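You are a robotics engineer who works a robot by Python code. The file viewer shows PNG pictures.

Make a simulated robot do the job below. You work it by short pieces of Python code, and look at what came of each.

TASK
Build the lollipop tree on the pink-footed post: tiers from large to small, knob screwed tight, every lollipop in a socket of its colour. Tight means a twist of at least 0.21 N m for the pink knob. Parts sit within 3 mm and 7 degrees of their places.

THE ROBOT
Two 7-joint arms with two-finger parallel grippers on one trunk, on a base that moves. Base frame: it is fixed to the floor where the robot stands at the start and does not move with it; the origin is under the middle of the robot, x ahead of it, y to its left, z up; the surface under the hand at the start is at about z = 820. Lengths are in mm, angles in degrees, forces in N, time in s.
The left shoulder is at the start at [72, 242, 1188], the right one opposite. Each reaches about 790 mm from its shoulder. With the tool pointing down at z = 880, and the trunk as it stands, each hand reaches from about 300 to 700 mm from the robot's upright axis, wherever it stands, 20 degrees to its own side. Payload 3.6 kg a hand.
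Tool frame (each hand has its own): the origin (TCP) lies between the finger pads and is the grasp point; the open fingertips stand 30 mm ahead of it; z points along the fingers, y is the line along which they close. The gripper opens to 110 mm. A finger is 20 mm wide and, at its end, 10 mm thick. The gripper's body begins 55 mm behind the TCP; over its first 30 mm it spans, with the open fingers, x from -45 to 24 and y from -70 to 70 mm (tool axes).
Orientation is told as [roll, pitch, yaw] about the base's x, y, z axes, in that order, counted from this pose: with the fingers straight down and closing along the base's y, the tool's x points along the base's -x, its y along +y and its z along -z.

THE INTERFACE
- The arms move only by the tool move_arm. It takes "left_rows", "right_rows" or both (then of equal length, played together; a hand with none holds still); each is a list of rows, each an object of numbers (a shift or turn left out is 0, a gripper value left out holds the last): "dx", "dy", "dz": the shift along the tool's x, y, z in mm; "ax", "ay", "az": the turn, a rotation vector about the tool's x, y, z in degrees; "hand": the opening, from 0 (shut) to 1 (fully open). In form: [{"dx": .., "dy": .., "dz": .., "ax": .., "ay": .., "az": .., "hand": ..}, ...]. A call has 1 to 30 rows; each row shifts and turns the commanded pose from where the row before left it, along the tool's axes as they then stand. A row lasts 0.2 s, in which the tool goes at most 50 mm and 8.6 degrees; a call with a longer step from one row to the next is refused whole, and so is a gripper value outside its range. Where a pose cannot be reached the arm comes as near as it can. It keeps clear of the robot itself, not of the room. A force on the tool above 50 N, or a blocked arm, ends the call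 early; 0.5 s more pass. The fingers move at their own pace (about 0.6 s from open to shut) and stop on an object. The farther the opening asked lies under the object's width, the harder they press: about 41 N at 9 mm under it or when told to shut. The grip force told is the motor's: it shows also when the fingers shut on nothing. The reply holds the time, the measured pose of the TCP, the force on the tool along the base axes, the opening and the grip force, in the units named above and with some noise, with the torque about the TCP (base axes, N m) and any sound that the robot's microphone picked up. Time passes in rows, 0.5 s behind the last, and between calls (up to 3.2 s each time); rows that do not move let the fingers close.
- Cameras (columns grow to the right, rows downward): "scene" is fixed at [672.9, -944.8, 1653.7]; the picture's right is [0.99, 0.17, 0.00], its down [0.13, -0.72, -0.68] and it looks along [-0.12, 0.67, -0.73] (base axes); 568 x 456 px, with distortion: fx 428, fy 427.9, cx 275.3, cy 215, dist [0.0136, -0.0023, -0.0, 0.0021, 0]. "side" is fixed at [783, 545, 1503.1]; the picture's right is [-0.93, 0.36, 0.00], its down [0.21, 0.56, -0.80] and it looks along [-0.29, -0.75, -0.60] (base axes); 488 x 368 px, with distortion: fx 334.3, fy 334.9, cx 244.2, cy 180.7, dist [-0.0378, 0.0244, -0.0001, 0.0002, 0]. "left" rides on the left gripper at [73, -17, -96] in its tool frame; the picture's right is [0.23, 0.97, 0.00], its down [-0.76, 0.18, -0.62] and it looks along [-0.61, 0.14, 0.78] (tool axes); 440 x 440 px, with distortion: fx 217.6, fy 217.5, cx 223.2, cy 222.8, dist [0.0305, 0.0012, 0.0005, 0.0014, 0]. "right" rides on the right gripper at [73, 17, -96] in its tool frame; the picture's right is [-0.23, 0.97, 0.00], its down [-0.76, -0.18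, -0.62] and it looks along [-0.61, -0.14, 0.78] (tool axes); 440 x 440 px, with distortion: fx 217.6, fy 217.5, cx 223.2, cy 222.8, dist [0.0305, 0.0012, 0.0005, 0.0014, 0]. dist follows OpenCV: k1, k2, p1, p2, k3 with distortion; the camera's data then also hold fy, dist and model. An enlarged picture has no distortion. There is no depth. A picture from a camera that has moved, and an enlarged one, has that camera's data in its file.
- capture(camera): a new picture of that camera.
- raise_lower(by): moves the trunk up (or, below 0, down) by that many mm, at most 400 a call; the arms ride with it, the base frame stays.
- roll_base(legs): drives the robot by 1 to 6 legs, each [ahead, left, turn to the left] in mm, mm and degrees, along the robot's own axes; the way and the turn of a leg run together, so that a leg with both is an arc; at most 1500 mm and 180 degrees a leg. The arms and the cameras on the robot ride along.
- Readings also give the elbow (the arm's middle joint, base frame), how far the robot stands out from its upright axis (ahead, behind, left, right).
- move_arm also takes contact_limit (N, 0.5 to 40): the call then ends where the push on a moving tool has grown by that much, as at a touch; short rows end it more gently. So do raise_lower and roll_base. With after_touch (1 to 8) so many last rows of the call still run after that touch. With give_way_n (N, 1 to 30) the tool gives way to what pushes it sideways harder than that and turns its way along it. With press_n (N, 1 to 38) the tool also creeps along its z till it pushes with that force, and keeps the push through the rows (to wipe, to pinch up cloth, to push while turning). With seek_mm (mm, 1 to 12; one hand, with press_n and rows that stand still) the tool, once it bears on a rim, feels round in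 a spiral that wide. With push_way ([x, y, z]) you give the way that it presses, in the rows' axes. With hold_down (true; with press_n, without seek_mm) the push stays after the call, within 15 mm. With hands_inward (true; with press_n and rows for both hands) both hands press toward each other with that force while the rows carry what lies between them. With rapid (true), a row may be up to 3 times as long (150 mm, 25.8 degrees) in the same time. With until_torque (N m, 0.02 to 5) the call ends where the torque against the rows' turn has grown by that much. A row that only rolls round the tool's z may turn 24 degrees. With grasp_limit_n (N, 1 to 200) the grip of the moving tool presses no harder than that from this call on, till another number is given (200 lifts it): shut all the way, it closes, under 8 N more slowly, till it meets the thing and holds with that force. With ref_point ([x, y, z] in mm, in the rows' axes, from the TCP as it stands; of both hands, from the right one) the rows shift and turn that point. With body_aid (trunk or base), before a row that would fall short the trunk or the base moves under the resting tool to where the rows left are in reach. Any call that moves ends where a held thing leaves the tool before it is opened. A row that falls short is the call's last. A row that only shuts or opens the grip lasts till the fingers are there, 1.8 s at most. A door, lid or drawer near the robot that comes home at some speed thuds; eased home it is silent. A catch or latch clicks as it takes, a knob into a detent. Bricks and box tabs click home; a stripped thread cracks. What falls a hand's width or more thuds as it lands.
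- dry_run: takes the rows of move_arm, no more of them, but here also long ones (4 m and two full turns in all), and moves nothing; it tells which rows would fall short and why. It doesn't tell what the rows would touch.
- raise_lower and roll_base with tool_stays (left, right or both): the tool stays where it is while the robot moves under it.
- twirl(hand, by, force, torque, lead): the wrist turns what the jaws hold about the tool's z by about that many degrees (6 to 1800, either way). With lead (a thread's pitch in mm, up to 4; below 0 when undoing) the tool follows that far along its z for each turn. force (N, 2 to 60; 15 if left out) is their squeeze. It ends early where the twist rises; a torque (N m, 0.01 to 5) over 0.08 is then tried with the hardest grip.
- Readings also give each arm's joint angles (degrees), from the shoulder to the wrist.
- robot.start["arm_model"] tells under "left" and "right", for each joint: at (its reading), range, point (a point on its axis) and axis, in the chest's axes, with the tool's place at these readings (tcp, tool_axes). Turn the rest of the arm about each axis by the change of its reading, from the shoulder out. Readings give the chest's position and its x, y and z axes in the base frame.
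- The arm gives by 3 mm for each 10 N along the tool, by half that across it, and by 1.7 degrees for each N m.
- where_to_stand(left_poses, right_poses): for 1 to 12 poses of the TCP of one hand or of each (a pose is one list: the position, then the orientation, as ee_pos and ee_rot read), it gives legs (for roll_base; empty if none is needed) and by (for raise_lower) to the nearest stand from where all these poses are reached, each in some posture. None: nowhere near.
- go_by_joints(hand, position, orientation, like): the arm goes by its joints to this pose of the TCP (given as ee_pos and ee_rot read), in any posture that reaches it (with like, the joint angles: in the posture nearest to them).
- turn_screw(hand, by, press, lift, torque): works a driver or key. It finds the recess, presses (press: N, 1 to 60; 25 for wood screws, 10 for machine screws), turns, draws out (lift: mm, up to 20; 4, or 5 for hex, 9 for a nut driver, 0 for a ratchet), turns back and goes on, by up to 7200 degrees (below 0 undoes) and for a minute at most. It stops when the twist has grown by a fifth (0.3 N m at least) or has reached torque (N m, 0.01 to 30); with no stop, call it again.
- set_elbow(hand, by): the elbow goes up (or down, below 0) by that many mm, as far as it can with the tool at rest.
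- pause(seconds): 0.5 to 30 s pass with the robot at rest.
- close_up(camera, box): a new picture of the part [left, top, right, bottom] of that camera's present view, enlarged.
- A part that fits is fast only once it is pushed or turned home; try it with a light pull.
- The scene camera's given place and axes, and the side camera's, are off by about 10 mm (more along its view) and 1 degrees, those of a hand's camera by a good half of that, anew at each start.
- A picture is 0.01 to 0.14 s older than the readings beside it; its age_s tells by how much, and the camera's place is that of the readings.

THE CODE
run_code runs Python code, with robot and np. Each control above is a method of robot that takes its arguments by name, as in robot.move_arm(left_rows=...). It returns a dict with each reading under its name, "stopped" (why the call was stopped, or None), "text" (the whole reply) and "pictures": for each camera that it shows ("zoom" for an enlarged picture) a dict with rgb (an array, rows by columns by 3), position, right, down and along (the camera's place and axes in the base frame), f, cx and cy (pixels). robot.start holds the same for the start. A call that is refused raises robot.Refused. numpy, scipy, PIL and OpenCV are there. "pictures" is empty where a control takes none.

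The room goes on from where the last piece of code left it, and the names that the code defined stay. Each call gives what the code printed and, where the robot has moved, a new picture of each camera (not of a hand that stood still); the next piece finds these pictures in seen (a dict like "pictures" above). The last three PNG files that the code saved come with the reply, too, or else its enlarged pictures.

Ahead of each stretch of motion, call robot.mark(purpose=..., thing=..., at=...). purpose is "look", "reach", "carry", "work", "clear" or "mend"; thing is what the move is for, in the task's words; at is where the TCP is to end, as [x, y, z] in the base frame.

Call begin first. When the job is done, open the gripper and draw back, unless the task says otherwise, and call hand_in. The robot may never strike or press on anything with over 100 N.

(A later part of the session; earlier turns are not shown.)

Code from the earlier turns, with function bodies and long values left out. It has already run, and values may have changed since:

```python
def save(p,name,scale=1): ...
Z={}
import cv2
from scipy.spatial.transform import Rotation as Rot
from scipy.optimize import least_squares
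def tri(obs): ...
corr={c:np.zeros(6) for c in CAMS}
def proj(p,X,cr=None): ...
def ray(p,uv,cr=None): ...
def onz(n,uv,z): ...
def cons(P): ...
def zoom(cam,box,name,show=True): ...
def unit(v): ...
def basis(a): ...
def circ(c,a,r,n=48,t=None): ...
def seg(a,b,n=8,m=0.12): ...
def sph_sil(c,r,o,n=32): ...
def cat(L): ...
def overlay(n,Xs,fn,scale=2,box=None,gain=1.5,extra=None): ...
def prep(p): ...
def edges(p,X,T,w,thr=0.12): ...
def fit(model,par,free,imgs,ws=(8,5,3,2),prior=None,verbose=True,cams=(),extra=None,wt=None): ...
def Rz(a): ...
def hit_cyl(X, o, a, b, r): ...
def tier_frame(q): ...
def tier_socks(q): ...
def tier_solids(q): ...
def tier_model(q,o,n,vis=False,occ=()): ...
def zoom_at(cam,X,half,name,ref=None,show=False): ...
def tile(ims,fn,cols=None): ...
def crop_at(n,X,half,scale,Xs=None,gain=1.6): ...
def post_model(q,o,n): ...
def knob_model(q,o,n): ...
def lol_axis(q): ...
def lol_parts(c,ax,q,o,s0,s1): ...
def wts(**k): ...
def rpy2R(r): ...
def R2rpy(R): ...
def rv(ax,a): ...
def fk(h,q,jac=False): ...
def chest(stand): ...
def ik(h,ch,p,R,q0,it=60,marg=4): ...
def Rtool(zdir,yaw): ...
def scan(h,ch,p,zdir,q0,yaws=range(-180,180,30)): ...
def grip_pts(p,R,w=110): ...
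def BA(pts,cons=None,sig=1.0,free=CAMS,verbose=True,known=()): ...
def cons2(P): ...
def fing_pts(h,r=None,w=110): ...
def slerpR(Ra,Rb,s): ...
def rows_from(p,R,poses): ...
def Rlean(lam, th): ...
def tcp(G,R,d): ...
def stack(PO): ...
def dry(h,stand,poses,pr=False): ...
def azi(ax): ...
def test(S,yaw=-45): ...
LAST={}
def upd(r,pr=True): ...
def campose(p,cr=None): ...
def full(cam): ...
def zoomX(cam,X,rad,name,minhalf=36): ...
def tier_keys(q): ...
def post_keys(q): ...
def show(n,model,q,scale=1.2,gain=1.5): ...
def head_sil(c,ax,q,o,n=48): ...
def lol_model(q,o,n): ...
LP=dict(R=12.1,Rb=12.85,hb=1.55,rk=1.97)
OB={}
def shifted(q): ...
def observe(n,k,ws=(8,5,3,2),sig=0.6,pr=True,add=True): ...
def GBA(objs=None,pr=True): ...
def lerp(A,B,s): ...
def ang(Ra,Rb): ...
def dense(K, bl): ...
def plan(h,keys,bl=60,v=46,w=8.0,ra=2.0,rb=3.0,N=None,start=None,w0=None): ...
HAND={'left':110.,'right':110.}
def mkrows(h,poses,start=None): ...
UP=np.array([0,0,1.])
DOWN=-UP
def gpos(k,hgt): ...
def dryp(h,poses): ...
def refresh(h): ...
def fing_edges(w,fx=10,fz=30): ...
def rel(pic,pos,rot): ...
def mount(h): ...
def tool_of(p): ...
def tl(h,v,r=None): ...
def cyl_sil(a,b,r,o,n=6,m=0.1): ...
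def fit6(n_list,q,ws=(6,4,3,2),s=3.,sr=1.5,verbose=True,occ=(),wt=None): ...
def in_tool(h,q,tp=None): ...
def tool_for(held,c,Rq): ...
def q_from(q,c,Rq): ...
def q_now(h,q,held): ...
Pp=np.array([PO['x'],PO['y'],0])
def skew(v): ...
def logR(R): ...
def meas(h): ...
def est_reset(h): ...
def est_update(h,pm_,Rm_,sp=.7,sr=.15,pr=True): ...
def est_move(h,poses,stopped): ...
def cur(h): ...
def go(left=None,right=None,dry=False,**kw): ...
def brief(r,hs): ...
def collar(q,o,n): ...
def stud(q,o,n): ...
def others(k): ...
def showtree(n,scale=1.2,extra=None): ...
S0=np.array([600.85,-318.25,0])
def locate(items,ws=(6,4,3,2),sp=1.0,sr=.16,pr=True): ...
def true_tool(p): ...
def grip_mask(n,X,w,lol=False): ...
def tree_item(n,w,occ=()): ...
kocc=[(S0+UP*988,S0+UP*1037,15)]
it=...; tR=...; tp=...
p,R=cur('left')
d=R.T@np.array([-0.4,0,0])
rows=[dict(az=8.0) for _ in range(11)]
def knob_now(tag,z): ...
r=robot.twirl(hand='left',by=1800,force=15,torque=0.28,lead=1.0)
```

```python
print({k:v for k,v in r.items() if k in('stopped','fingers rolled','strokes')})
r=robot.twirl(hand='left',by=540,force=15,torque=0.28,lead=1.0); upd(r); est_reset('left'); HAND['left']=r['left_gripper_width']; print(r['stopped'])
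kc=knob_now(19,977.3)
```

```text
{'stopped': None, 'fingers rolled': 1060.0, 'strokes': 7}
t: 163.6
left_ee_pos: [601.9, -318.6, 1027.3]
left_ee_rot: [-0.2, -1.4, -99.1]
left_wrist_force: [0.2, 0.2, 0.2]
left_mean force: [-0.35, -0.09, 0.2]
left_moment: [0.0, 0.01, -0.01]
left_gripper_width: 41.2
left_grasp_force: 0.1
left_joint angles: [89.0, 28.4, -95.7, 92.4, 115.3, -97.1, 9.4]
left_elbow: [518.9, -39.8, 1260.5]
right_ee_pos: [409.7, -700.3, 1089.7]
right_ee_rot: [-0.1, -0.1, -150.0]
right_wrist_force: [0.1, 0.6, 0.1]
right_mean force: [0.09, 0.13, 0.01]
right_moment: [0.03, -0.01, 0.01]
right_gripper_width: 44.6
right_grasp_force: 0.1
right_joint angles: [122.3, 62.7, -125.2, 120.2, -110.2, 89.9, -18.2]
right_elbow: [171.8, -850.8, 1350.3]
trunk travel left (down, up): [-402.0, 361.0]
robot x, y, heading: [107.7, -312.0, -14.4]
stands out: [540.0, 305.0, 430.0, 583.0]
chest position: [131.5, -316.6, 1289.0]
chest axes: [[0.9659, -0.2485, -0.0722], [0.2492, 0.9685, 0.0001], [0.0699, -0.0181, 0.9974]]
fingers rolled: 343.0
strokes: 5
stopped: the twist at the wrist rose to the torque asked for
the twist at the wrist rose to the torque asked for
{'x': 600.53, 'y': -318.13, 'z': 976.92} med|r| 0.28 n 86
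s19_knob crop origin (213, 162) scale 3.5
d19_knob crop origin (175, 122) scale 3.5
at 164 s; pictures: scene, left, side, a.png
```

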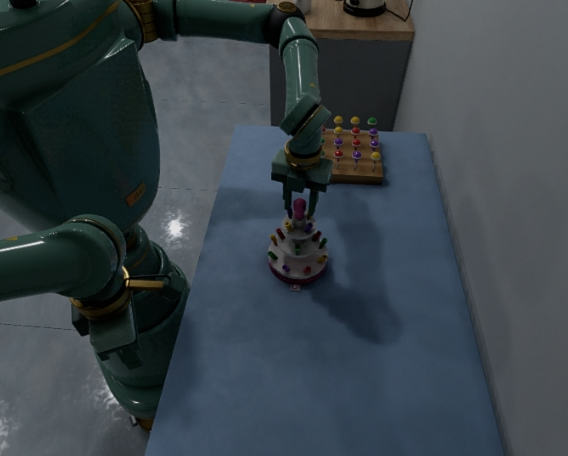

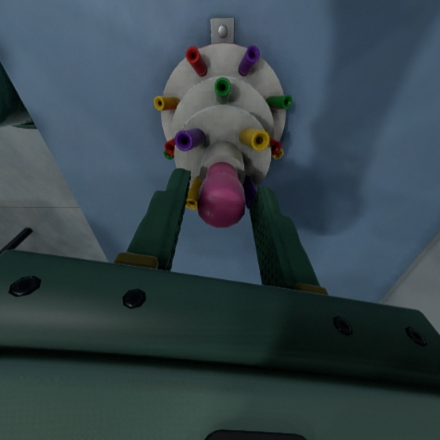

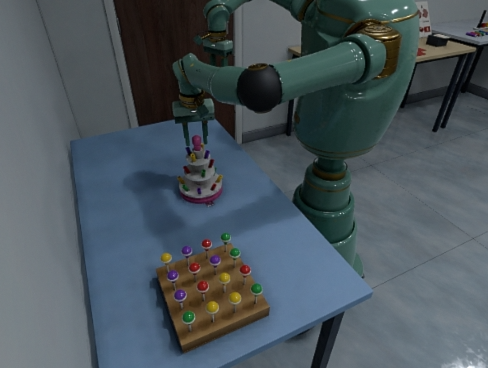

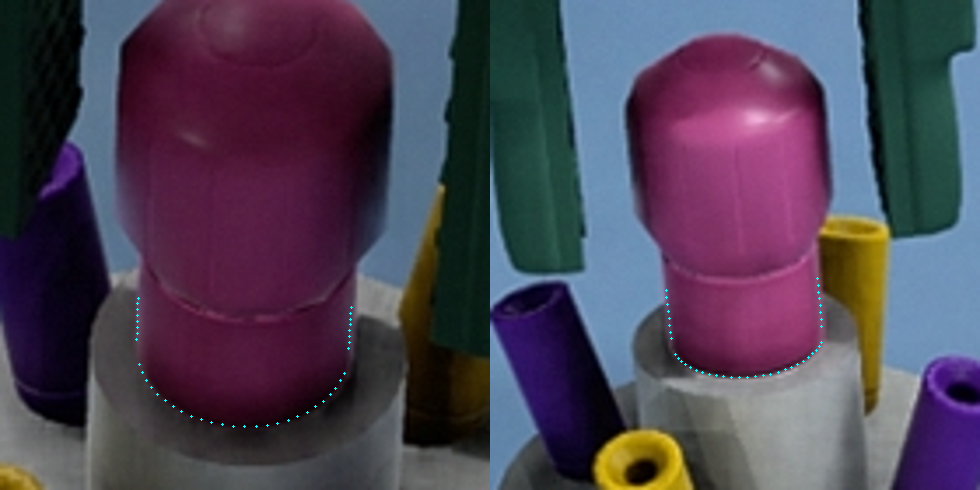

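```python
zoomX('scene',Pp+UP*910,105,'s20_tree'); zoomX('side',Pp+UP*910,105,'d20_tree'); zoomX('left',Pp+UP*915,85,'left20_tree')
kocc=[(S0+UP*977,S0+UP*1024,14.5)]
for k in('big','mid','small'):
    print(k,end=' '); q=fit6(['s20_tree','d20_tree'],OB[k],ws=(3,2),s=1,sr=.3,occ=others(k)+kocc); OB[k].update({a:q[a] for a in('x','y','z','yaw','rx','ry')})
it=tree_item('left20_tree',41,kocc); tp,tR=locate([it]); print(tp,R2rpy(tR),cur('left')[0])
LN=[f'L{i}{j}' for i in range(4) for j in range(4)]
def lpos(k): return np.array([OB[k]['x'],OB[k]['y'],OB[k]['z']])
def hue(n,X,r=3):
    u,v=proj(Z[n],X).round().astype(int); c=np.median(np.asarray(Z[n]['rgb'])[v-r:v+r+1,u-r:u+r+1].reshape(-1,3),0)
    h=cv2.cvtColor(np.uint8([[c]]),cv2.COLOR_RGB2HSV)[0,0]; hh=int(h[0])*2
    return ('R' if hh<20 or hh>340 else 'Y' if hh<75 else 'G' if hh<170 else 'P' if hh>250 else '?') if h[1]>90 else '?'
def lol_occ(n,k,q):
    o=campose(Z[n])[1]; X,Tt,v=lol_model(q,o,n); d=o-X; d/=np.linalg.norm(d,axis=1)[:,None]
    for kk in LN:
        if kk!=k and kk in RACK:
            c=lpos(kk); t=((c-X)*d).sum(1); v&=~(np.linalg.norm(X+d*t[:,None]-c,axis=1)<14.5)
    return v
RACK=set(LN); COL={}
for k in LN:
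    ns=[]
    for cam,a in(('scene','s'),('side','d')):
        n=f'{a}21_{k}'; zoomX(cam,lpos(k)-UP*20,40,n); ns.append(n)
    V={n:lol_occ(n,k,OB[k]) for n in ns}
    def mdl(q,o,n):
        X,Tt,v=lol_model(q,o,n); return X,Tt,v&V[n]
    q=fit(mdl,OB[k],['x','y','z','tx','ty'],ns,ws=(5,3,2),prior={'tx':(0,2.),'ty':(0,2.),'x':(OB[k]['x'],.5),'y':(OB[k]['y'],.5),'z':(OB[k]['z'],.3)},verbose=False)
    COL[k]=hue(ns[0],lpos(k)+UP*9); print(k,COL[k],hue(ns[1],lpos(k)+UP*9),np.array([q[a] for a in('x','y','z','tx','ty')]),'d',np.array([q[a]-OB[k][a] for a in'xyz']))
    OB[k].update(q)
SK={}
for k,cols in(('big','PRYGPRYG'),('mid','GRGR'),('small','PYPY')):
    for i,(m,ax) in enumerate(tier_socks(OB[k])):
        nm=f'{k}{azi(ax)}'; SK[nm]=dict(m=m,ax=ax,col=cols[i],tier=k,i=i)
        print(nm,cols[i],[hue(n,m-ax*8+5*unit(np.cross(ax,np.cross(campose(Z[n])[1]-m,ax))),1) for n in('s20_tree','d20_tree')],m)
tile([showtree('s20_tree',1.1),showtree('d20_tree',1.3),overlay('left20_tree',it[1][it[3]],None,1.1)],'b.png')
```

```text
big {'x': 601.16, 'y': -318.73, 'z': 843.28, 'yaw': 95.14, 'rx': -0.12, 'ry': -0.01} med|r| 0.28 n 476
mid {'x': 600.93, 'y': -317.83, 'z': 893.26, 'yaw': -84.97, 'rx': 0.14, 'ry': 0.07} med|r| 0.28 n 295
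small {'x': 601.04, 'y': -318.11, 'z': 943.0, 'yaw': -85.02, 'rx': 0.05, 'ry': -0.03} med|r| 0.32 n 396
shot [-0.09 -0.    0.11 -1.05  0.27 -0.98] med 0.29 n 462
[ 601.32 -318.38 1026.55] [ -0.1   -1.43 -99.11] [ 602.14 -318.6  1026.4 ]
L00 Y G [615.58  -5.98 902.85  -0.06   5.6 ] d [ 0.16 -0.13 -0.21]
L01 ? G [610.85  48.7  902.73  -1.86  -0.49] d [ 0.22 -0.29 -0.36]
L02 ? R [606.02 103.78 902.96  -2.19  -0.6 ] d [ 0.15 -0.04 -0.17]
L03 ? G [601.24 157.88 902.1   -1.99  -0.63] d [ 0.03 -0.84 -1.03]
L10 R R [665.5   -1.74 902.75  -1.35   0.37] d [-0.06 -0.17 -0.35]
L11 P P [660.54  53.02 903.1   -1.73   0.14] d [-0.06 -0.22 -0.12]
L12 Y Y [655.71 107.63 903.09  -1.66   0.37] d [ 0.09 -0.55 -0.  ]
L13 Y Y [651.04 162.74 903.1   -1.66   0.38] d [ 0.14 -0.21 -0.05]
L20 P P [715.21   2.62 902.93  -1.49   0.15] d [ 0.02 -0.13 -0.19]
L21 R R [710.56  57.46 902.91  -1.74  -1.86] d [ 0.05 -0.33 -0.19]
L22 R R [705.8  112.54 902.86  -1.94  -2.89] d [-0.29  0.19 -0.26]
L23 Y Y [700.89 167.16 903.08  -1.55   0.12] d [-0.06 -0.01 -0.06]
L30 Y Y [765.06   7.16 903.06  -1.3    0.1 ] d [ 0.02  0.9  -0.08]
L31 P P [760.3   61.42 903.39  -1.3    0.63] d [ 0.06 -0.35  0.19]
L32 P P [755.58 116.75 903.16  -1.43  -0.45] d [-0.04  0.15 -0.02]
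L33 G G [750.77 171.78 902.89  -2.07  -6.18] d [-0.08  0.39 -0.22]
big73 P ['P', 'P'] [ 621.64 -253.22  875.06]
big118 R ['Y', 'R'] [ 569.37 -257.9   875.07]
big162 Y ['Y', 'Y'] [ 535.72 -298.18  875.15]
big-153 G ['G', '?'] [ 540.4  -350.45  875.26]
big-107 P ['P', '?'] [ 580.68 -384.1   875.33]
big-62 R ['R', 'R'] [ 632.95 -379.41  875.33]
big-17 Y ['Y', 'Y'] [ 666.6  -339.14  875.25]
big28 G ['G', 'G'] [ 661.91 -286.87  875.13]
mid-85 G ['G', 'Y'] [ 604.84 -363.76  926.09]
mid4 R ['R', 'R'] [ 646.82 -314.04  926.15]
mid95 G ['?', 'G'] [ 597.1  -272.06  926.32]
mid-175 R ['R', 'R'] [ 555.11 -321.78  926.25]
small-40 P ['P', 'P'] [ 627.38 -340.32  976.67]
small50 Y ['G', 'Y'] [ 623.2  -291.78  976.71]
small140 P ['P', 'P'] [ 574.66 -295.97  976.68]
small-130 Y ['Y', 'Y'] [ 578.85 -344.5   976.64]
at 164 s; pictures: b.png
```

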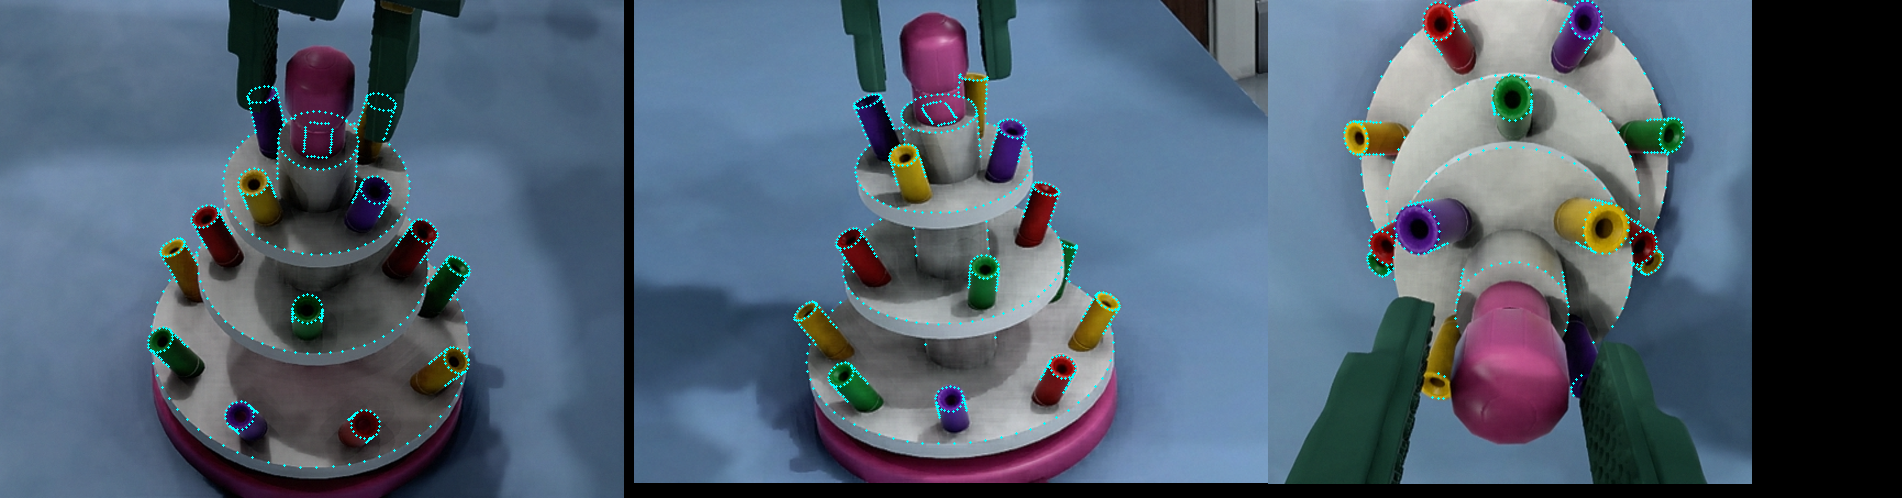

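```python
for k,d in(('L00',[.16,-.13,-.21]),('L01',[.22,-.29,-.36]),('L02',[.15,-.04,-.17]),('L03',[.03,-.84,-1.03]),('L30',[0,.7,0])):
    for a,v in zip('xyz',d): OB[k][a]-=v
for k in LN: OB[k].update(tx=-1.5,ty=0.3,z=903.05)
COL.update(L00='G',L01='G',L02='R',L03='G')
DH=18.; LS=78.
def stand_now(): return np.array(LAST['robot x, y, heading'],float)
def dry_at(S,poses,h='left'):
    x0,y0,h0=stand_now(); x,y,hd=S; Q=Rz(h0-hd)
    ps=[(Q@(np.asarray(w[0],float)-[x,y,0])+[x0,y0,0],Q@w[1]) for w in poses]
    t=robot.dry_run(**{h+'_rows':rows_from(*cur(h),ps)})['text']; return 'every row is in reach' in t,t
def test2(S,yaw=-45):
    out=[]
    x0,y0,h0=stand_now(); x,y,hd=S; home=Rz(hd-h0)@(np.array([620,-100,1050])-[x0,y0,0])+[x,y,0]
    for nm,s in SK.items():
        R=Rtool(-s['ax'],yaw); m,ax=s['m'],s['ax']
        ok,tx=dry_at(S,[(home,Rtool(DOWN,yaw)),([660,0,1035],Rtool(DOWN,yaw)),(m+ax*125+[0,0,15],R),(m+ax*106,R),(m+ax*68,R)])
        if not ok: out.append(nm)
    for k in LN:
        if k[1] in '23' or k=='L03':
            ax=lol_axis(OB[k]); R=Rtool(-ax,yaw); ok,tx=dry_at(S,[(home,R),(lpos(k)+ax*110,R),(lpos(k)+ax*(DH-4),R)])
            if not ok: out.append(k)
    print(S,yaw,'fails:',out)
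test2(tuple(stand_now()))
for S in[(195,-360,-15),(185,-380,-20),(200,-340,-25)]: test2(S)
```

```text
(np.float64(107.7), np.float64(-312.0), np.float64(-14.4)) -45 fails: ['big-62', 'big-17', 'big28', 'L33']
(195, -360, -15) -45 fails: ['big118', 'big162', 'big-153', 'mid-175', 'small140']
(185, -380, -20) -45 fails: ['big118', 'big162', 'big-153', 'mid-175', 'small140']
(200, -340, -25) -45 fails: ['big118', 'big162', 'big-153', 'mid-175', 'small140']
at 164 s; pictures: scene, side
```

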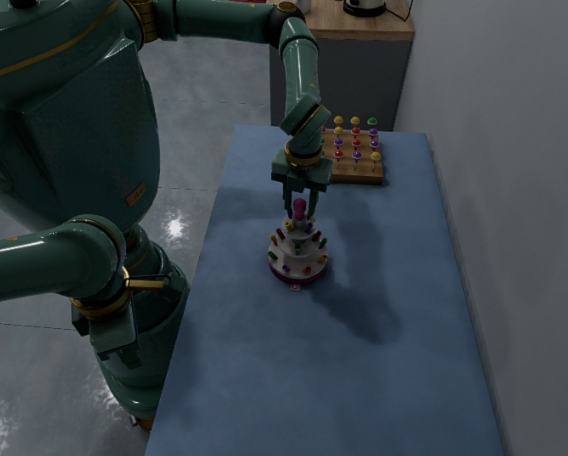

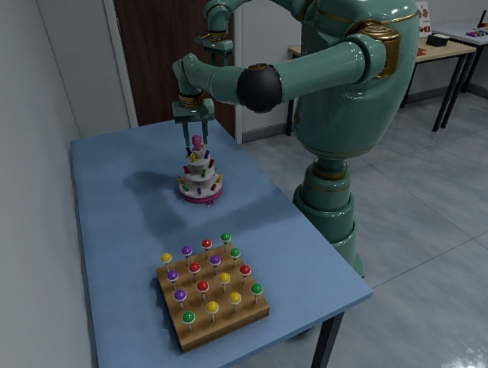

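```python
def cyl_pts(a,b,r,step=6):
    a=np.asarray(a,float);b=np.asarray(b,float); L=np.linalg.norm(b-a); ax=(b-a)/L; n=max(6,int(2*np.pi*r/step))
    Q=[circ(a+ax*s,ax,r,n)[0] for s in np.linspace(0,L,max(2,int(L/step)+1))]
    for rr in np.arange(r-step,0,-step): Q.append(circ(b,ax,rr,max(5,int(2*np.pi*rr/step)))[0])
    return np.vstack(Q)
_i=np.arange(50)+.5; _ph=np.arccos(1-2*_i/50); _th=np.pi*(1+5**.5)*_i; SPH=np.stack([np.cos(_th)*np.sin(_ph),np.sin(_th)*np.sin(_ph),np.cos(_ph)],1)
def lol_pts(c,ax,L=52): return np.vstack([c+SPH*13,c-np.outer(np.arange(14,L,5),ax)])
TREEP=np.vstack([cyl_pts(a,b,r) for k in('big','mid','small') for a,b,r in tier_solids(OB[k])]+[cyl_pts(S0+UP*977,S0+UP*1024,14.5),cyl_pts(S0+UP*820,S0+UP*836,70,10)])
u_=unit(lpos('L30')-lpos('L00')); v_=unit(lpos('L03')-lpos('L00'))
RACKP=np.array([lpos('L00')*[1,1,0]+u_*a+v_*b+UP*853 for a in np.arange(-26,180,12) for b in np.arange(-28,197,12)])
PLACED={}
def obstacles(skip=()):
    return np.vstack([TREEP,RACKP]+[lol_pts(lpos(k),lol_axis(OB[k])) for k in RACK if k not in skip]+[lol_pts(c,ax) for k,(c,ax) in PLACED.items() if k not in skip])
def sd_box(Y,lo,hi):
    d=np.maximum(np.maximum(np.array(lo)-Y,Y-np.array(hi)),0); return np.sqrt((d*d).sum(1))
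def clear(p,R,w,O,held=False,parts=False):
    Y=(O-p)@R; Y=Y[(np.abs(Y[:,:2])<160).all(1)&(Y[:,2]<160)]
    if not len(Y): return 60. if not parts else {}
    A=np.abs(Y[:,1]); Ya=np.stack([Y[:,0],A,Y[:,2]],1); rr=np.hypot(Y[:,0],Y[:,1])
    D={'tip':sd_box(Ya,[-10,w/2,5],[10,w/2+10,30]).min(),'fing':sd_box(Ya,[-12,w/2,-55],[12,w/2+16,7]).min(),
       'body':min(sd_box(Y,[-24,-66,-100],[24,66,-55]).min(),sd_box(Y,[-45,-35,-100],[24,35,-55]).min()),
       'wrist':np.hypot(np.maximum(rr-42,0),np.maximum(Y[:,2]+100,0)).min(),
       'cam':min(np.linalg.norm(Y-[73,-17,-96],axis=1).min()-15,np.linalg.norm(Y-[90,-21,-117],axis=1).min()-22)}
    if held:
        D['head']=np.linalg.norm(Y-[0,0,DH],axis=1).min()-13
        if held!='nostick': D['stick']=np.hypot(rr,np.maximum(np.maximum(DH-Y[:,2],Y[:,2]-DH-LS),0)).min()-2
    return {k:round(float(v)) for k,v in D.items()} if parts else min(60.,min(D.values()))
def sweep(ps,O,held,start,w=None):
    K=[start+(ps[0][2],)]+list(ps); out=[]
    for a,b in zip(K,K[1:]):
        out.append(min(clear(*lerp(a,b,s)[:2],w or lerp(a,b,s)[2],O,held) for s in(.33,.67,1.)))
    return np.array(out)
OPEN=38.; SHUT=17.
def grasp_pose(k,yaw):
    ax=lol_axis(OB[k]); return lpos(k)+ax*DH,Rtool(-ax,yaw)
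ORDER_A=[('L20','big73'),('L10','big118'),('L12','big162'),('L03','big-153'),('L02','mid-175'),('L11','small140')]
ORDER_B=[('L33','big28'),('L30','big-17'),('L21','big-62'),('L31','big-107'),('L01','mid-85'),('L22','mid4'),('L00','mid95'),('L13','small-130'),('L32','small-40'),('L23','small50')]
print([COL[k]==SK[s]['col'] for k,s in ORDER_A+ORDER_B],len({k for k,s in ORDER_A+ORDER_B}),len({s for k,s in ORDER_A+ORDER_B}))
for k,s in ORDER_A+ORDER_B:
    m,ax=SK[s]['m'],SK[s]['ax']; O=obstacles([k])
    print(s,[int(clear(m+ax*(50+DH),Rtool(-ax,y),OPEN,O)) for y in range(-150,61,30)],clear(m+ax*(50+DH),Rtool(-ax,-45),OPEN,O,parts=True),'pick',int(clear(*grasp_pose(k,-45),OPEN,O)))
    PLACED[k]=(m+ax*52,ax); RACK.discard(k)
PLACED={}; RACK=set(LN)
```

```text
[True, True, True, True, True, True, True, True, True, True, True, True, True, True, True, True] 16 16
big73 [25, 29, 23, 14, 14, 18, 25, 29] {'tip': 16, 'fing': 27, 'body': 52, 'wrist': 98, 'cam': 137} pick 10
big118 [14, 14, 19, 26, 26, 22, 14, 14] {'tip': 29, 'fing': 31, 'body': 54, 'wrist': 98, 'cam': 153} pick 10
big162 [14, 15, 17, 25, 27, 24, 14, 15] {'tip': 27, 'fing': 28, 'body': 53, 'wrist': 98, 'cam': 137} pick 10
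big-153 [27, 27, 24, 14, 15, 20, 27, 27] {'tip': 16, 'fing': 27, 'body': 50, 'wrist': 98, 'cam': 112} pick 11
mid-175 [10, 9, 8, 9, 8, 20, 10, 9] {'tip': 9, 'fing': 20, 'body': 44, 'wrist': 90, 'cam': 129} pick 20
small140 [2, 3, 7, 19, 22, 11, 2, 3] {'tip': 25, 'fing': 33, 'body': 84, 'wrist': 129, 'cam': 150} pick 10
big28 [26, 26, 22, 14, 15, 19, 26, 26] {'tip': 16, 'fing': 27, 'body': 50, 'wrist': 99, 'cam': 95} pick 10
big-17 [14, 15, 19, 26, 28, 25, 14, 15] {'tip': 28, 'fing': 35, 'body': 62, 'wrist': 99, 'cam': 61} pick 19
big-62 [15, 15, 20, 26, 27, 23, 15, 15] {'tip': 28, 'fing': 29, 'body': 66, 'wrist': 99, 'cam': 72} pick 11
big-107 [26, 28, 24, 15, 16, 17, 26, 28] {'tip': 16, 'fing': 28, 'body': 52, 'wrist': 99, 'cam': 91} pick 19
mid-85 [9, 8, 19, 10, 9, 8, 9, 8] {'tip': 8, 'fing': 20, 'body': 48, 'wrist': 90, 'cam': 86} pick 20
mid4 [11, 9, 8, 9, 8, 19, 11, 9] {'tip': 9, 'fing': 20, 'body': 45, 'wrist': 91, 'cam': 77} pick 11
mid95 [9, 9, 19, 8, 10, 9, 9, 9] {'tip': 9, 'fing': 9, 'body': 21, 'wrist': 67, 'cam': 92} pick 37
small-130 [19, 22, 11, 3, 3, 7, 19, 22] {'tip': 4, 'fing': 22, 'body': 78, 'wrist': 120, 'cam': 114} pick 11
small-40 [2, 3, 7, 19, 22, 12, 2, 3] {'tip': 24, 'fing': 30, 'body': 75, 'wrist': 121, 'cam': 107} pick 37
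small50 [19, 22, 12, 2, 3, 7, 19, 22] {'tip': 4, 'fing': 22, 'body': 74, 'wrist': 120, 'cam': 107} pick 37
at 164 s; pictures: none, as the robot has not moved
```

```python
YAW={'big73':-100,'big118':-62,'big162':-25,'big-153':15,'mid-175':3,'small140':-40,'big28':15,'big-17':-20,'big-62':-62,'big-107':-107,'mid-85':-87,'mid4':2,'mid95':-87,'small-130':-130,'small-40':-40,'small50':-130}
est_update('left',tp,tR,.3,.08)
def yaw_of(R): return np.degrees(np.arctan2(-R[1,0]+-R[0,1],-R[0,0]+R[1,1]))
def route(A,B,pre,post,O,held,w,need=28,skip=(0,0),bl=(50,90,45),v=46,**kw):
    """pre keys, one free via point between A and B, post keys: the shortest that keeps the room needed"""
    d=B[0]-A[0]; side=unit(np.cross(UP,d)); C=[]
    for s in(.5,.7,.3):
        for o in(0,40,-40,80,-80,120,-120,160,-160):
            for hz in(0,25,50,80,110,140):
                M=A[0]+d*s+side*o+UP*hz; C.append((np.linalg.norm(M-A[0])+np.linalg.norm(B[0]-M),s,M))
    C.sort(key=lambda c:c[0]); best=None; tried=0
    for L,s,M in C:
        f=np.linalg.norm(M-A[0])/L; Rm_=slerpR(A[1],B[1],f)
        if clear(M,Rm_,w,O,held)<need: continue
        ps=plan('left',pre+[(M,Rm_,w if not held else None)]+post,bl=bl,v=v,**kw)
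        c=sweep(ps,O,held,cur('left'),None if not held else 26)
        far=np.array([np.linalg.norm(x[0]-cur('left')[0])>skip[0] and np.linalg.norm(x[0]-ps[-1][0])>skip[1] for x in ps])
        far[1:]&=far[:-1]
        if (c[far]>=need).all() and c.min()>=4:
            if len(ps)<=28 and go(left=ps,dry=True): return ps,c
            tried+=1
            if tried>6: break
    raise RuntimeError('no route')
def reach(k,yaw):
    pg,Rg=grasp_pose(k,yaw); A=cur('left'); B=(pg-Rg[:,2]*75,Rg,OPEN)
    ps,c=route(A,B,[],[B,(pg,Rg,OPEN)],obstacles([k]),False,OPEN,need=25,skip=(50,70),bl=(90,(60,45)),rb=3.5)
    print('reach rows',len(ps),'room',c.round().astype(int).tolist())
    robot.mark(purpose='reach',thing={'P':'purple','R':'red','Y':'yellow','G':'green'}[COL[k]]+' lollipop',at=pg.round(1).tolist())
    return go(left=ps+[(pg,Rg,OPEN),(pg,Rg,SHUT)])
p,R=cur('left'); print(yaw_of(R)); pe=p+UP*58
robot.mark(purpose='clear',thing='pink knob',at=pe.round(1).tolist())
r=go(left=plan('left',[(pe,Rtool(DOWN,-97))],v=30,ra=1.5,rb=1))
r=reach('L20',-70)
p,R=cur('left'); zoomX('left',p+R@[0,0,38],42,'left22_lol'); zoomX('side',lpos('L20')-UP*15,45,'d22_lol')
tile([show('left22_lol',lol_model,OB['L20'],1.4),show('d22_lol',lol_model,OB['L20'],1.5)],'a.png')
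```

```text
left innovation [-0.8  0.2  0.1] [-0.06 -0.08 -0.04]
-99.1007770642136
t=164.9 stopped=None
 left pos [601.9, -318.4, 1084.5] rot [-0.1, 0.0, -97.3] F [-0.6, 0.3, 0.1] M [0.04, 0.0, -0.02] w 41.2 g 0.1 q [97, 28, -96, 94, 124, -103, 14]
 left innovation [ 0.  -0.7  0.1] [-0.04  0.05 -0.27]
reach rows 12 room [28, 24, 34, 60, 60, 60, 60, 60, 34, 11, 6, 4]
t=168.8 stopped=None
 left pos [715.8, 4.8, 922.3] rot [1.4, -0.8, -70.1] F [0.6, 0.2, -0.5] M [0.01, 0.01, -0.01] w 23.2 g 24.5 q [75, 55, -93, 66, 110, -79, -21] | left_mean force: [0.1, 0.03, 0.17]
 left innovation [0.8 2.2 1.2] [ 0.07 -0.04 -0.08]
at 169 s; pictures: scene, left, side, a.png
```

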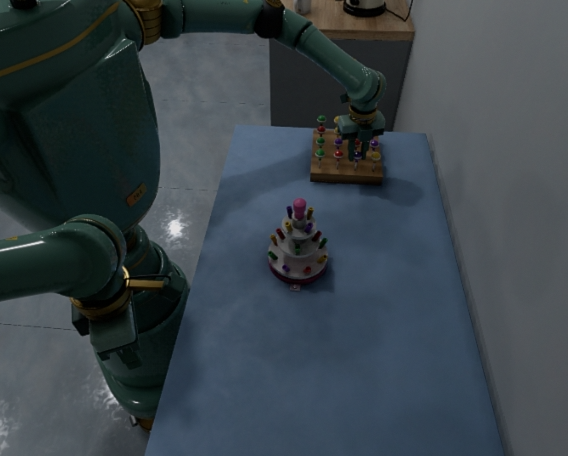

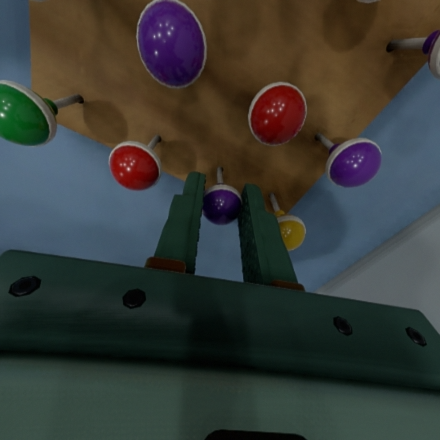

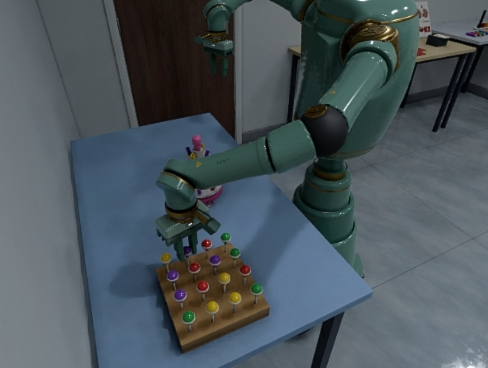

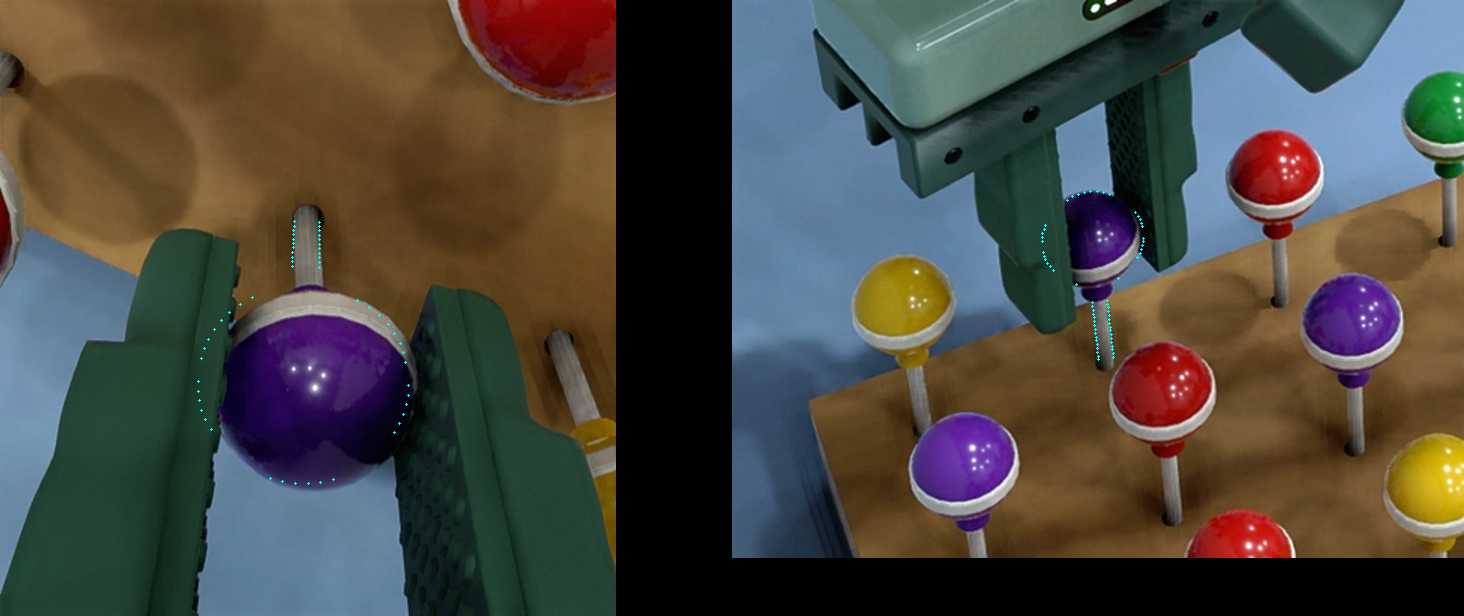

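```python
NAME={'P':'purple','R':'red','Y':'yellow','G':'green'}
OPEN=36.
def carry(k,s,gap=10.):
    m,ax=SK[s]['m'],SK[s]['ax']; Rs_=Rtool(-ax,YAW[s]); p,R=cur('left')
    A=(p-R[:,2]*(LS+42),R); pre=m+ax*(LS+DH+gap); B=(pre+ax*30,Rs_)
    ps,c=route(A,B,[A],[B,(pre,Rs_)],obstacles([k]),True,SHUT,need=18,skip=(100,45),bl=((55,60),90,(60,20)),ra=3,rb=3.5)
    print('carry rows',len(ps),'room',c.round().astype(int).tolist())
    robot.mark(purpose='carry',thing=NAME[COL[k]]+' lollipop',at=(m+ax*(DEEP+DH)).round(1).tolist())
    RACK.discard(k)
    return go(left=ps)
DEEP=54.
RACKP=RACKP[[min(np.linalg.norm((x-lpos(k))[:2]) for k in LN)>11 for x in RACKP]]
r=carry('L20','big73',gap=16)
def shots(tag,s):
    p,R=cur('left'); m,ax=SK[s]['m'],SK[s]['ax']
    zoomX('left',Pp+UP*915,100,f'l{tag}_tree'); zoomX('left',p+R@[0,0,45],42,f'l{tag}_lol'); zoomX('left',m+ax*10,28,f'l{tag}_tip',minhalf=30)
    zoomX('scene',m+ax*45,65,f's{tag}_lol'); zoomX('side',m+ax*45,65,f'd{tag}_lol')
shots(23,'big73')
tile([overlay(n,None,None,sc) for n,sc in(('l23_tree',1.3),('l23_lol',1.3),('l23_tip',1.3))],'a.png')
tile([overlay(n,None,None,sc) for n,sc in(('s23_lol',1.3),('d23_lol',1.55))],'b.png')
```

```text
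carry rows 11 room [11, 13, 21, 34, 43, 60, 60, 60, 39, 21, 15]
t=171.6 stopped=None
 left pos [638.3, -202.2, 972.5] rot [-3.8, -28.3, -99.0] F [0.3, 0.3, -1.2] M [0.02, 0.01, -0.03] w 23.2 g 24.9 q [73, 52, -85, 87, 124, -75, -38]
 left innovation [ 0.6  0.1 -0.9] [-0.18 -0.09  0.07]
at 172 s; pictures: scene, left, side, a.png, b.png
```

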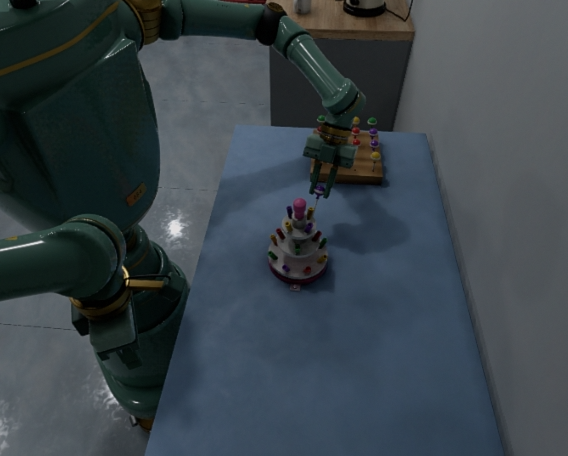

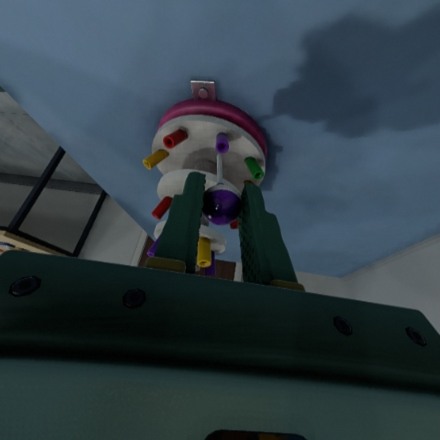

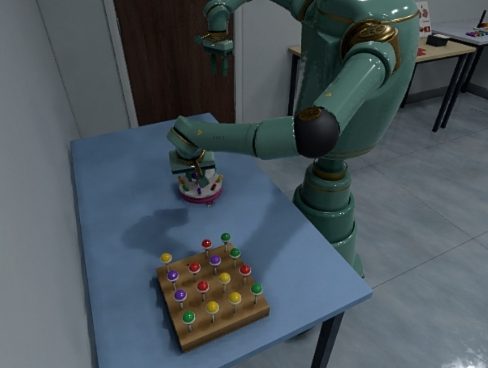

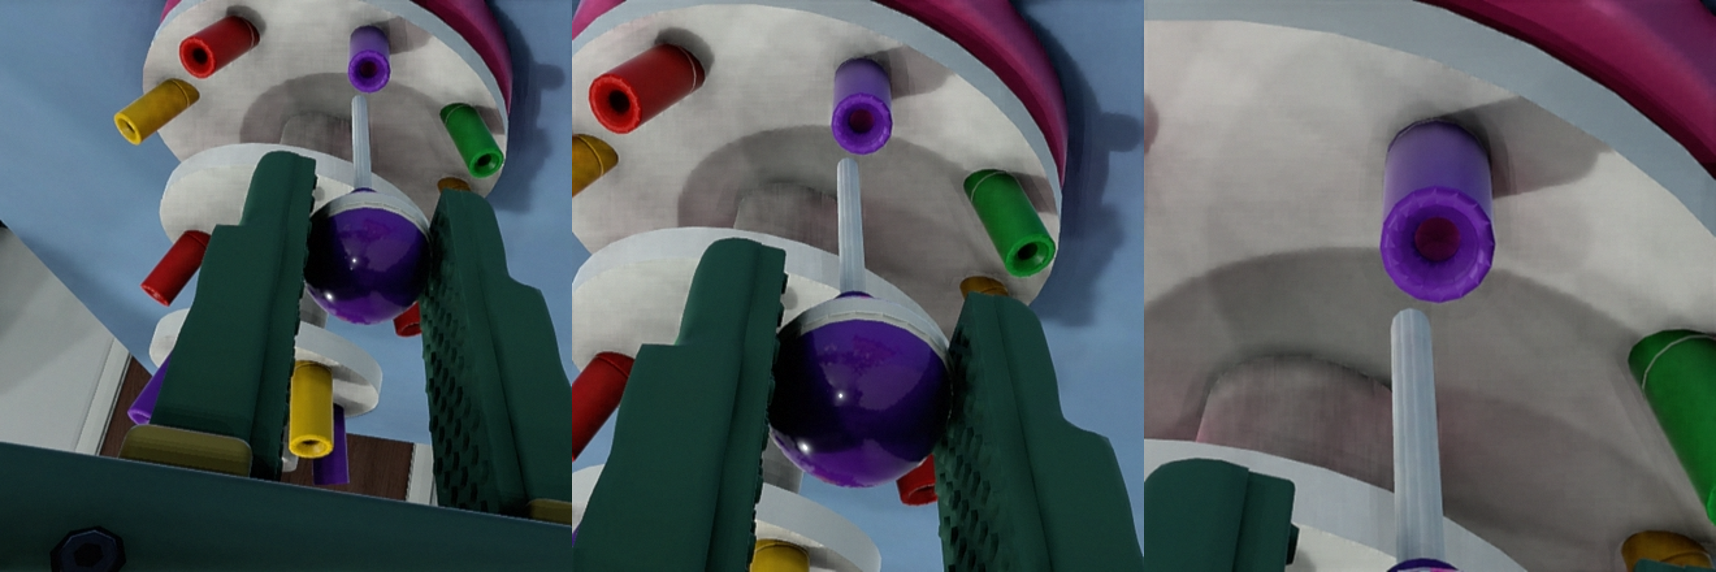

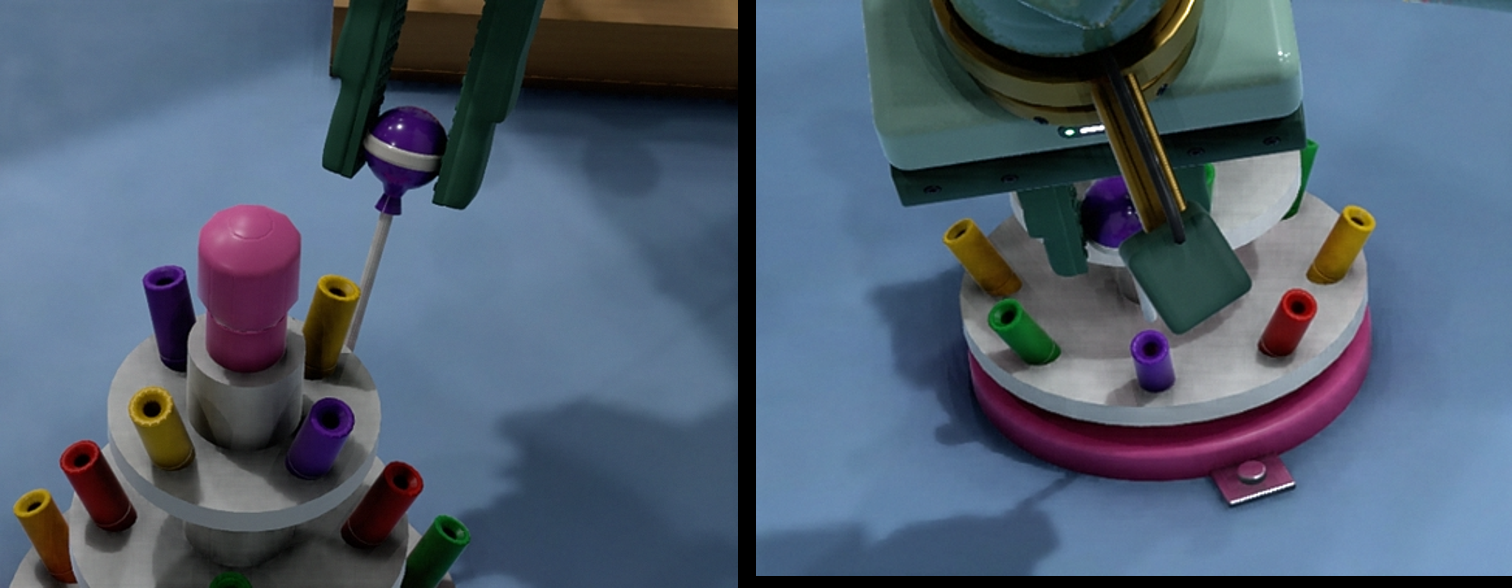

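```python
def grip_hide(o,X,tp,tR,w,fixed):
    o=(o-tp)@tR; Y=(X-tp)@tR; d=Y-o; hid=np.zeros(len(X),bool)
    def box(lo,hi):
        t1=(np.array(lo)-o)/d; t2=(np.array(hi)-o)/d
        a=np.minimum(t1,t2).max(1); b=np.maximum(t1,t2).min(1); return (a<b)&(a<1)&(b>0)
    for sg in(1,-1):
        y=sorted([sg*(w/2-1),sg*(w/2+12)]); hid|=box([-11.5,y[0],-50],[11.5,y[1],31.5])
        y=sorted([sg*(w/2-1),sg*(w/2+18)]); hid|=box([-13.5,y[0],-55],[13.5,y[1],8])
    hid|=box([-26,-66,-100],[25,66,-52])|box([-47,-30,-100],[0,30,-52])
    if fixed: hid|=box([-45,-45,-260],[45,45,-100])|box([40,-42,-140],[112,2,-92])
    return hid
def sph_hide(o,X,c,r):
    d=o-X; d/=np.linalg.norm(d,axis=1)[:,None]; t=((c-X)*d).sum(1); return (t>0)&(np.linalg.norm(X+d*t[:,None]-c,axis=1)<r)
def held_geo(q):
    tp,tR=q['tool']; c=tp+tR@np.array([q['x'],q['y'],q['z']]); ax=-tR@unit([np.tan(np.radians(q['a'])),np.tan(np.radians(q['b'])),1]); return c,ax
def held_raw(q,o):
    c,ax=held_geo(q); X,Tt,ok=head_sil(c,ax,q,o,72)
    Xs,Ts=cyl_sil(c-ax*24,c-ax*(q['L']-2.5),q['rk'],o,26,0.0)
    ct=c-ax*(q['L']-q['rk']); d=unit(ct-o); u=unit(-ax+d*(ax@d)); v=np.cross(d,u); t=np.linspace(-.9,.9,9)
    Xt=ct+q['rk']*(np.outer(np.cos(t),u)+np.outer(np.sin(t),v)); Tp=-np.outer(np.sin(t),u)+np.outer(np.cos(t),v)
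    return np.vstack([X,Xs,Xt]),np.vstack([Tt,Ts,Tp]),np.concatenate([ok,~sph_hide(o,Xs,c,14.5),np.ones(9,bool)])
def tree_solids(): return [s for k in('big','mid','small') for s in tier_solids(OB[k])]+kocc
def held_vis(q,n,w,inside=False):
    o=campose(Z[n])[1]; X,Tt,v=held_raw(q,o); v=v&~grip_hide(o,X,*q['tool'],w,Z[n]['cam']!='left')
    for a,b,r in tree_solids(): v&=~hit_cyl(X,o,a,b,r+1.2)
    for c,ax in PLACED.values(): v&=~sph_hide(o,X,c,14.5)
    return v
def tree_item(n,w,occ=(),held=None):
    o=campose(Z[n])[1]; occ=list(kocc)+[(c-ax*52,c,3.5) for c,ax in PLACED.values()]
    if held is not None: c,ax=held; occ.append((c-ax*LS,c,3.5))
    L=[tier_model(OB[k],o,n,True,others(k)+occ) for k in('big','mid','small')]
    X,Tt=cat(L); v=np.concatenate([l[2] for l in L])&~grip_hide(o,X,*true_tool(Z[n]),w,False)
    for c,ax in list(PLACED.values())+([held] if held is not None else []): v&=~sph_hide(o,X,c,14.5)
    return n,X,Tt,v
def fit_held(q,ns,free,ws=(8,5,3,2),prior=None,w=23.5,verbose=True):
    V={n:held_vis(q,n,w) for n in ns}
    def mdl(qq,o,n):
        X,Tt,v=held_raw(qq,o); return X,Tt,v&V[n]
    return fit(mdl,q,free,ns,ws=ws,prior=prior,verbose=verbose),mdl
p,R=cur('left'); hd=(p+R[:,2]*DH,-R[:,2])
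its=[tree_item(n,23.5,held=hd) for n in('l23_tree','l23_lol','l23_tip')]
tp,tR=locate(its,ws=(8,5,3,2)); print(tp,p,ang(tR,R))
hq=dict(LP,tool=(tp,tR),x=-1.,y=0.,z=19.,a=0.,b=-1.,L=72.)
print(tri([('l23_tip',np.array([1409-1144,310])/1.3),('d23_lol',np.array([1151-756,321])/1.55)]),hd)
Xt=tri([('l23_tip',np.array([1409-1144,310])/1.3),('d23_lol',np.array([1151-756,321])/1.55)])[0]; print(tR.T@(Xt-tp))
ns=['l23_lol','l23_tip','s23_lol','d23_lol']
tile([overlay(n,held_raw(hq,campose(Z[n])[1])[0],None,1.0) for n in ns[:3]],'a.png')
```

```text
shot [-0.42 -0.04  0.05 -0.62 -1.17 -0.58] med 0.31 n 437
[ 637.12 -201.89  973.02] [ 637.53 -202.49  973.51] 0.5277033056588192
(array([ 621.47, -245.06,  891.17]), [0.1, 0.1]) (array([ 635.  , -210.65,  957.67]), array([0.14, 0.45, 0.88]))
[-0.45 -2.67 93.82]
at 172 s; pictures: a.png
```

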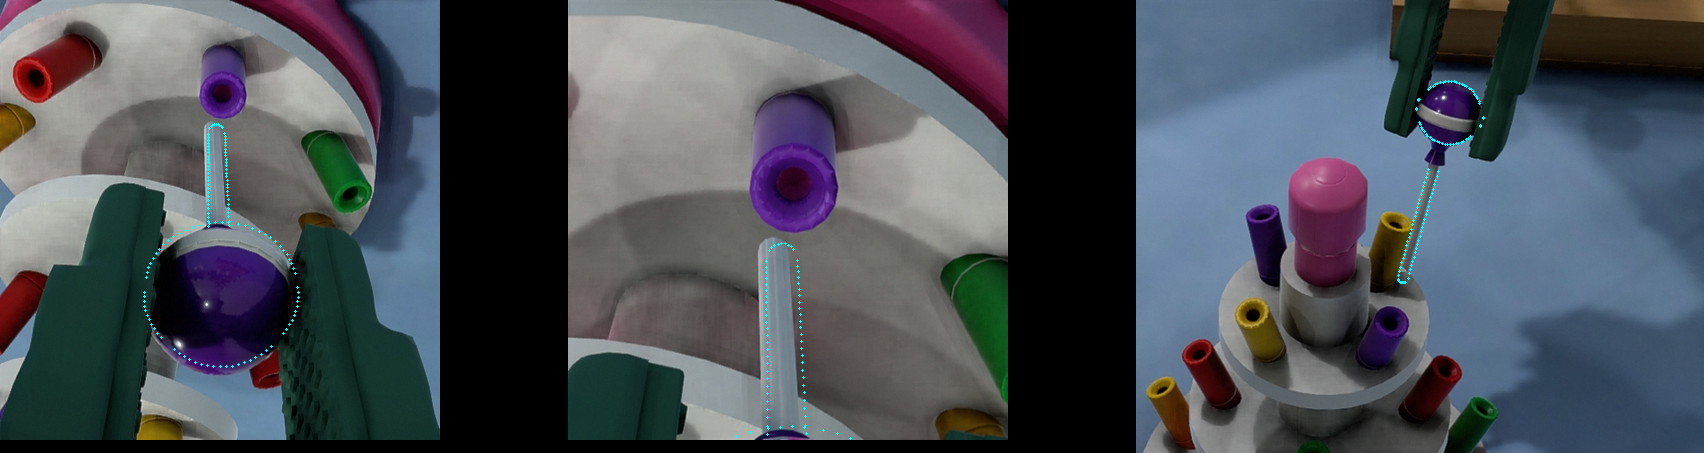

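```python
hq.update(x=-1.6,z=18.5,a=.8,b=-2.,L=75.)
hq,mdl=fit_held(hq,ns,['x','y','z','a','b','L'],ws=(6,4,3,2))
c,ax=held_geo(hq); tip=c-ax*hq['L']; s=SK['big73']
e=tip-s['m']; print('along',e@s['ax'],'side (tool)',tR.T@(e-s['ax']*(e@s['ax'])),'angle',np.degrees(np.arccos(ax@s['ax'])))
h2,_=fit_held(dict(hq),ns[:2],['x','y','z','a','b'],ws=(3,2),prior={'y':(0,.3),'z':(18,1.5)})
c2,ax2=held_geo(h2); print('hand camera alone: tip differs by',tR.T@(c2-ax2*hq['L']-tip))
def shw(n,q,mdl,sc=1.0,extra=None):
    m=mdl(q,campose(Z[n])[1],n); X=m[0][m[2]]
    for it in its:
        if it[0]==n: X=np.vstack([X,it[1][it[3]]])
    return overlay(n,X,None,sc)
tile([shw(n,hq,mdl,1.3) for n in ns[:2]],'a.png'); tile([shw(n,hq,mdl,1.3) for n in ns[2:]],'b.png')
```

```text
{'x': -1.98, 'y': -0.13, 'z': 18.88, 'a': 1.2, 'b': -1.98, 'L': 75.51} med|r| 0.22 n 178
along 17.336213136137577 side (tool) [-0.45 -2.74 -0.01] angle 1.877846168820746
{'x': -1.89, 'y': -0.1, 'z': 18.7, 'a': 1.18, 'b': -2.03} med|r| 0.25 n 117
hand camera alone: tip differs by [ 0.06 -0.03 -0.18]
at 172 s; pictures: a.png, b.png
```

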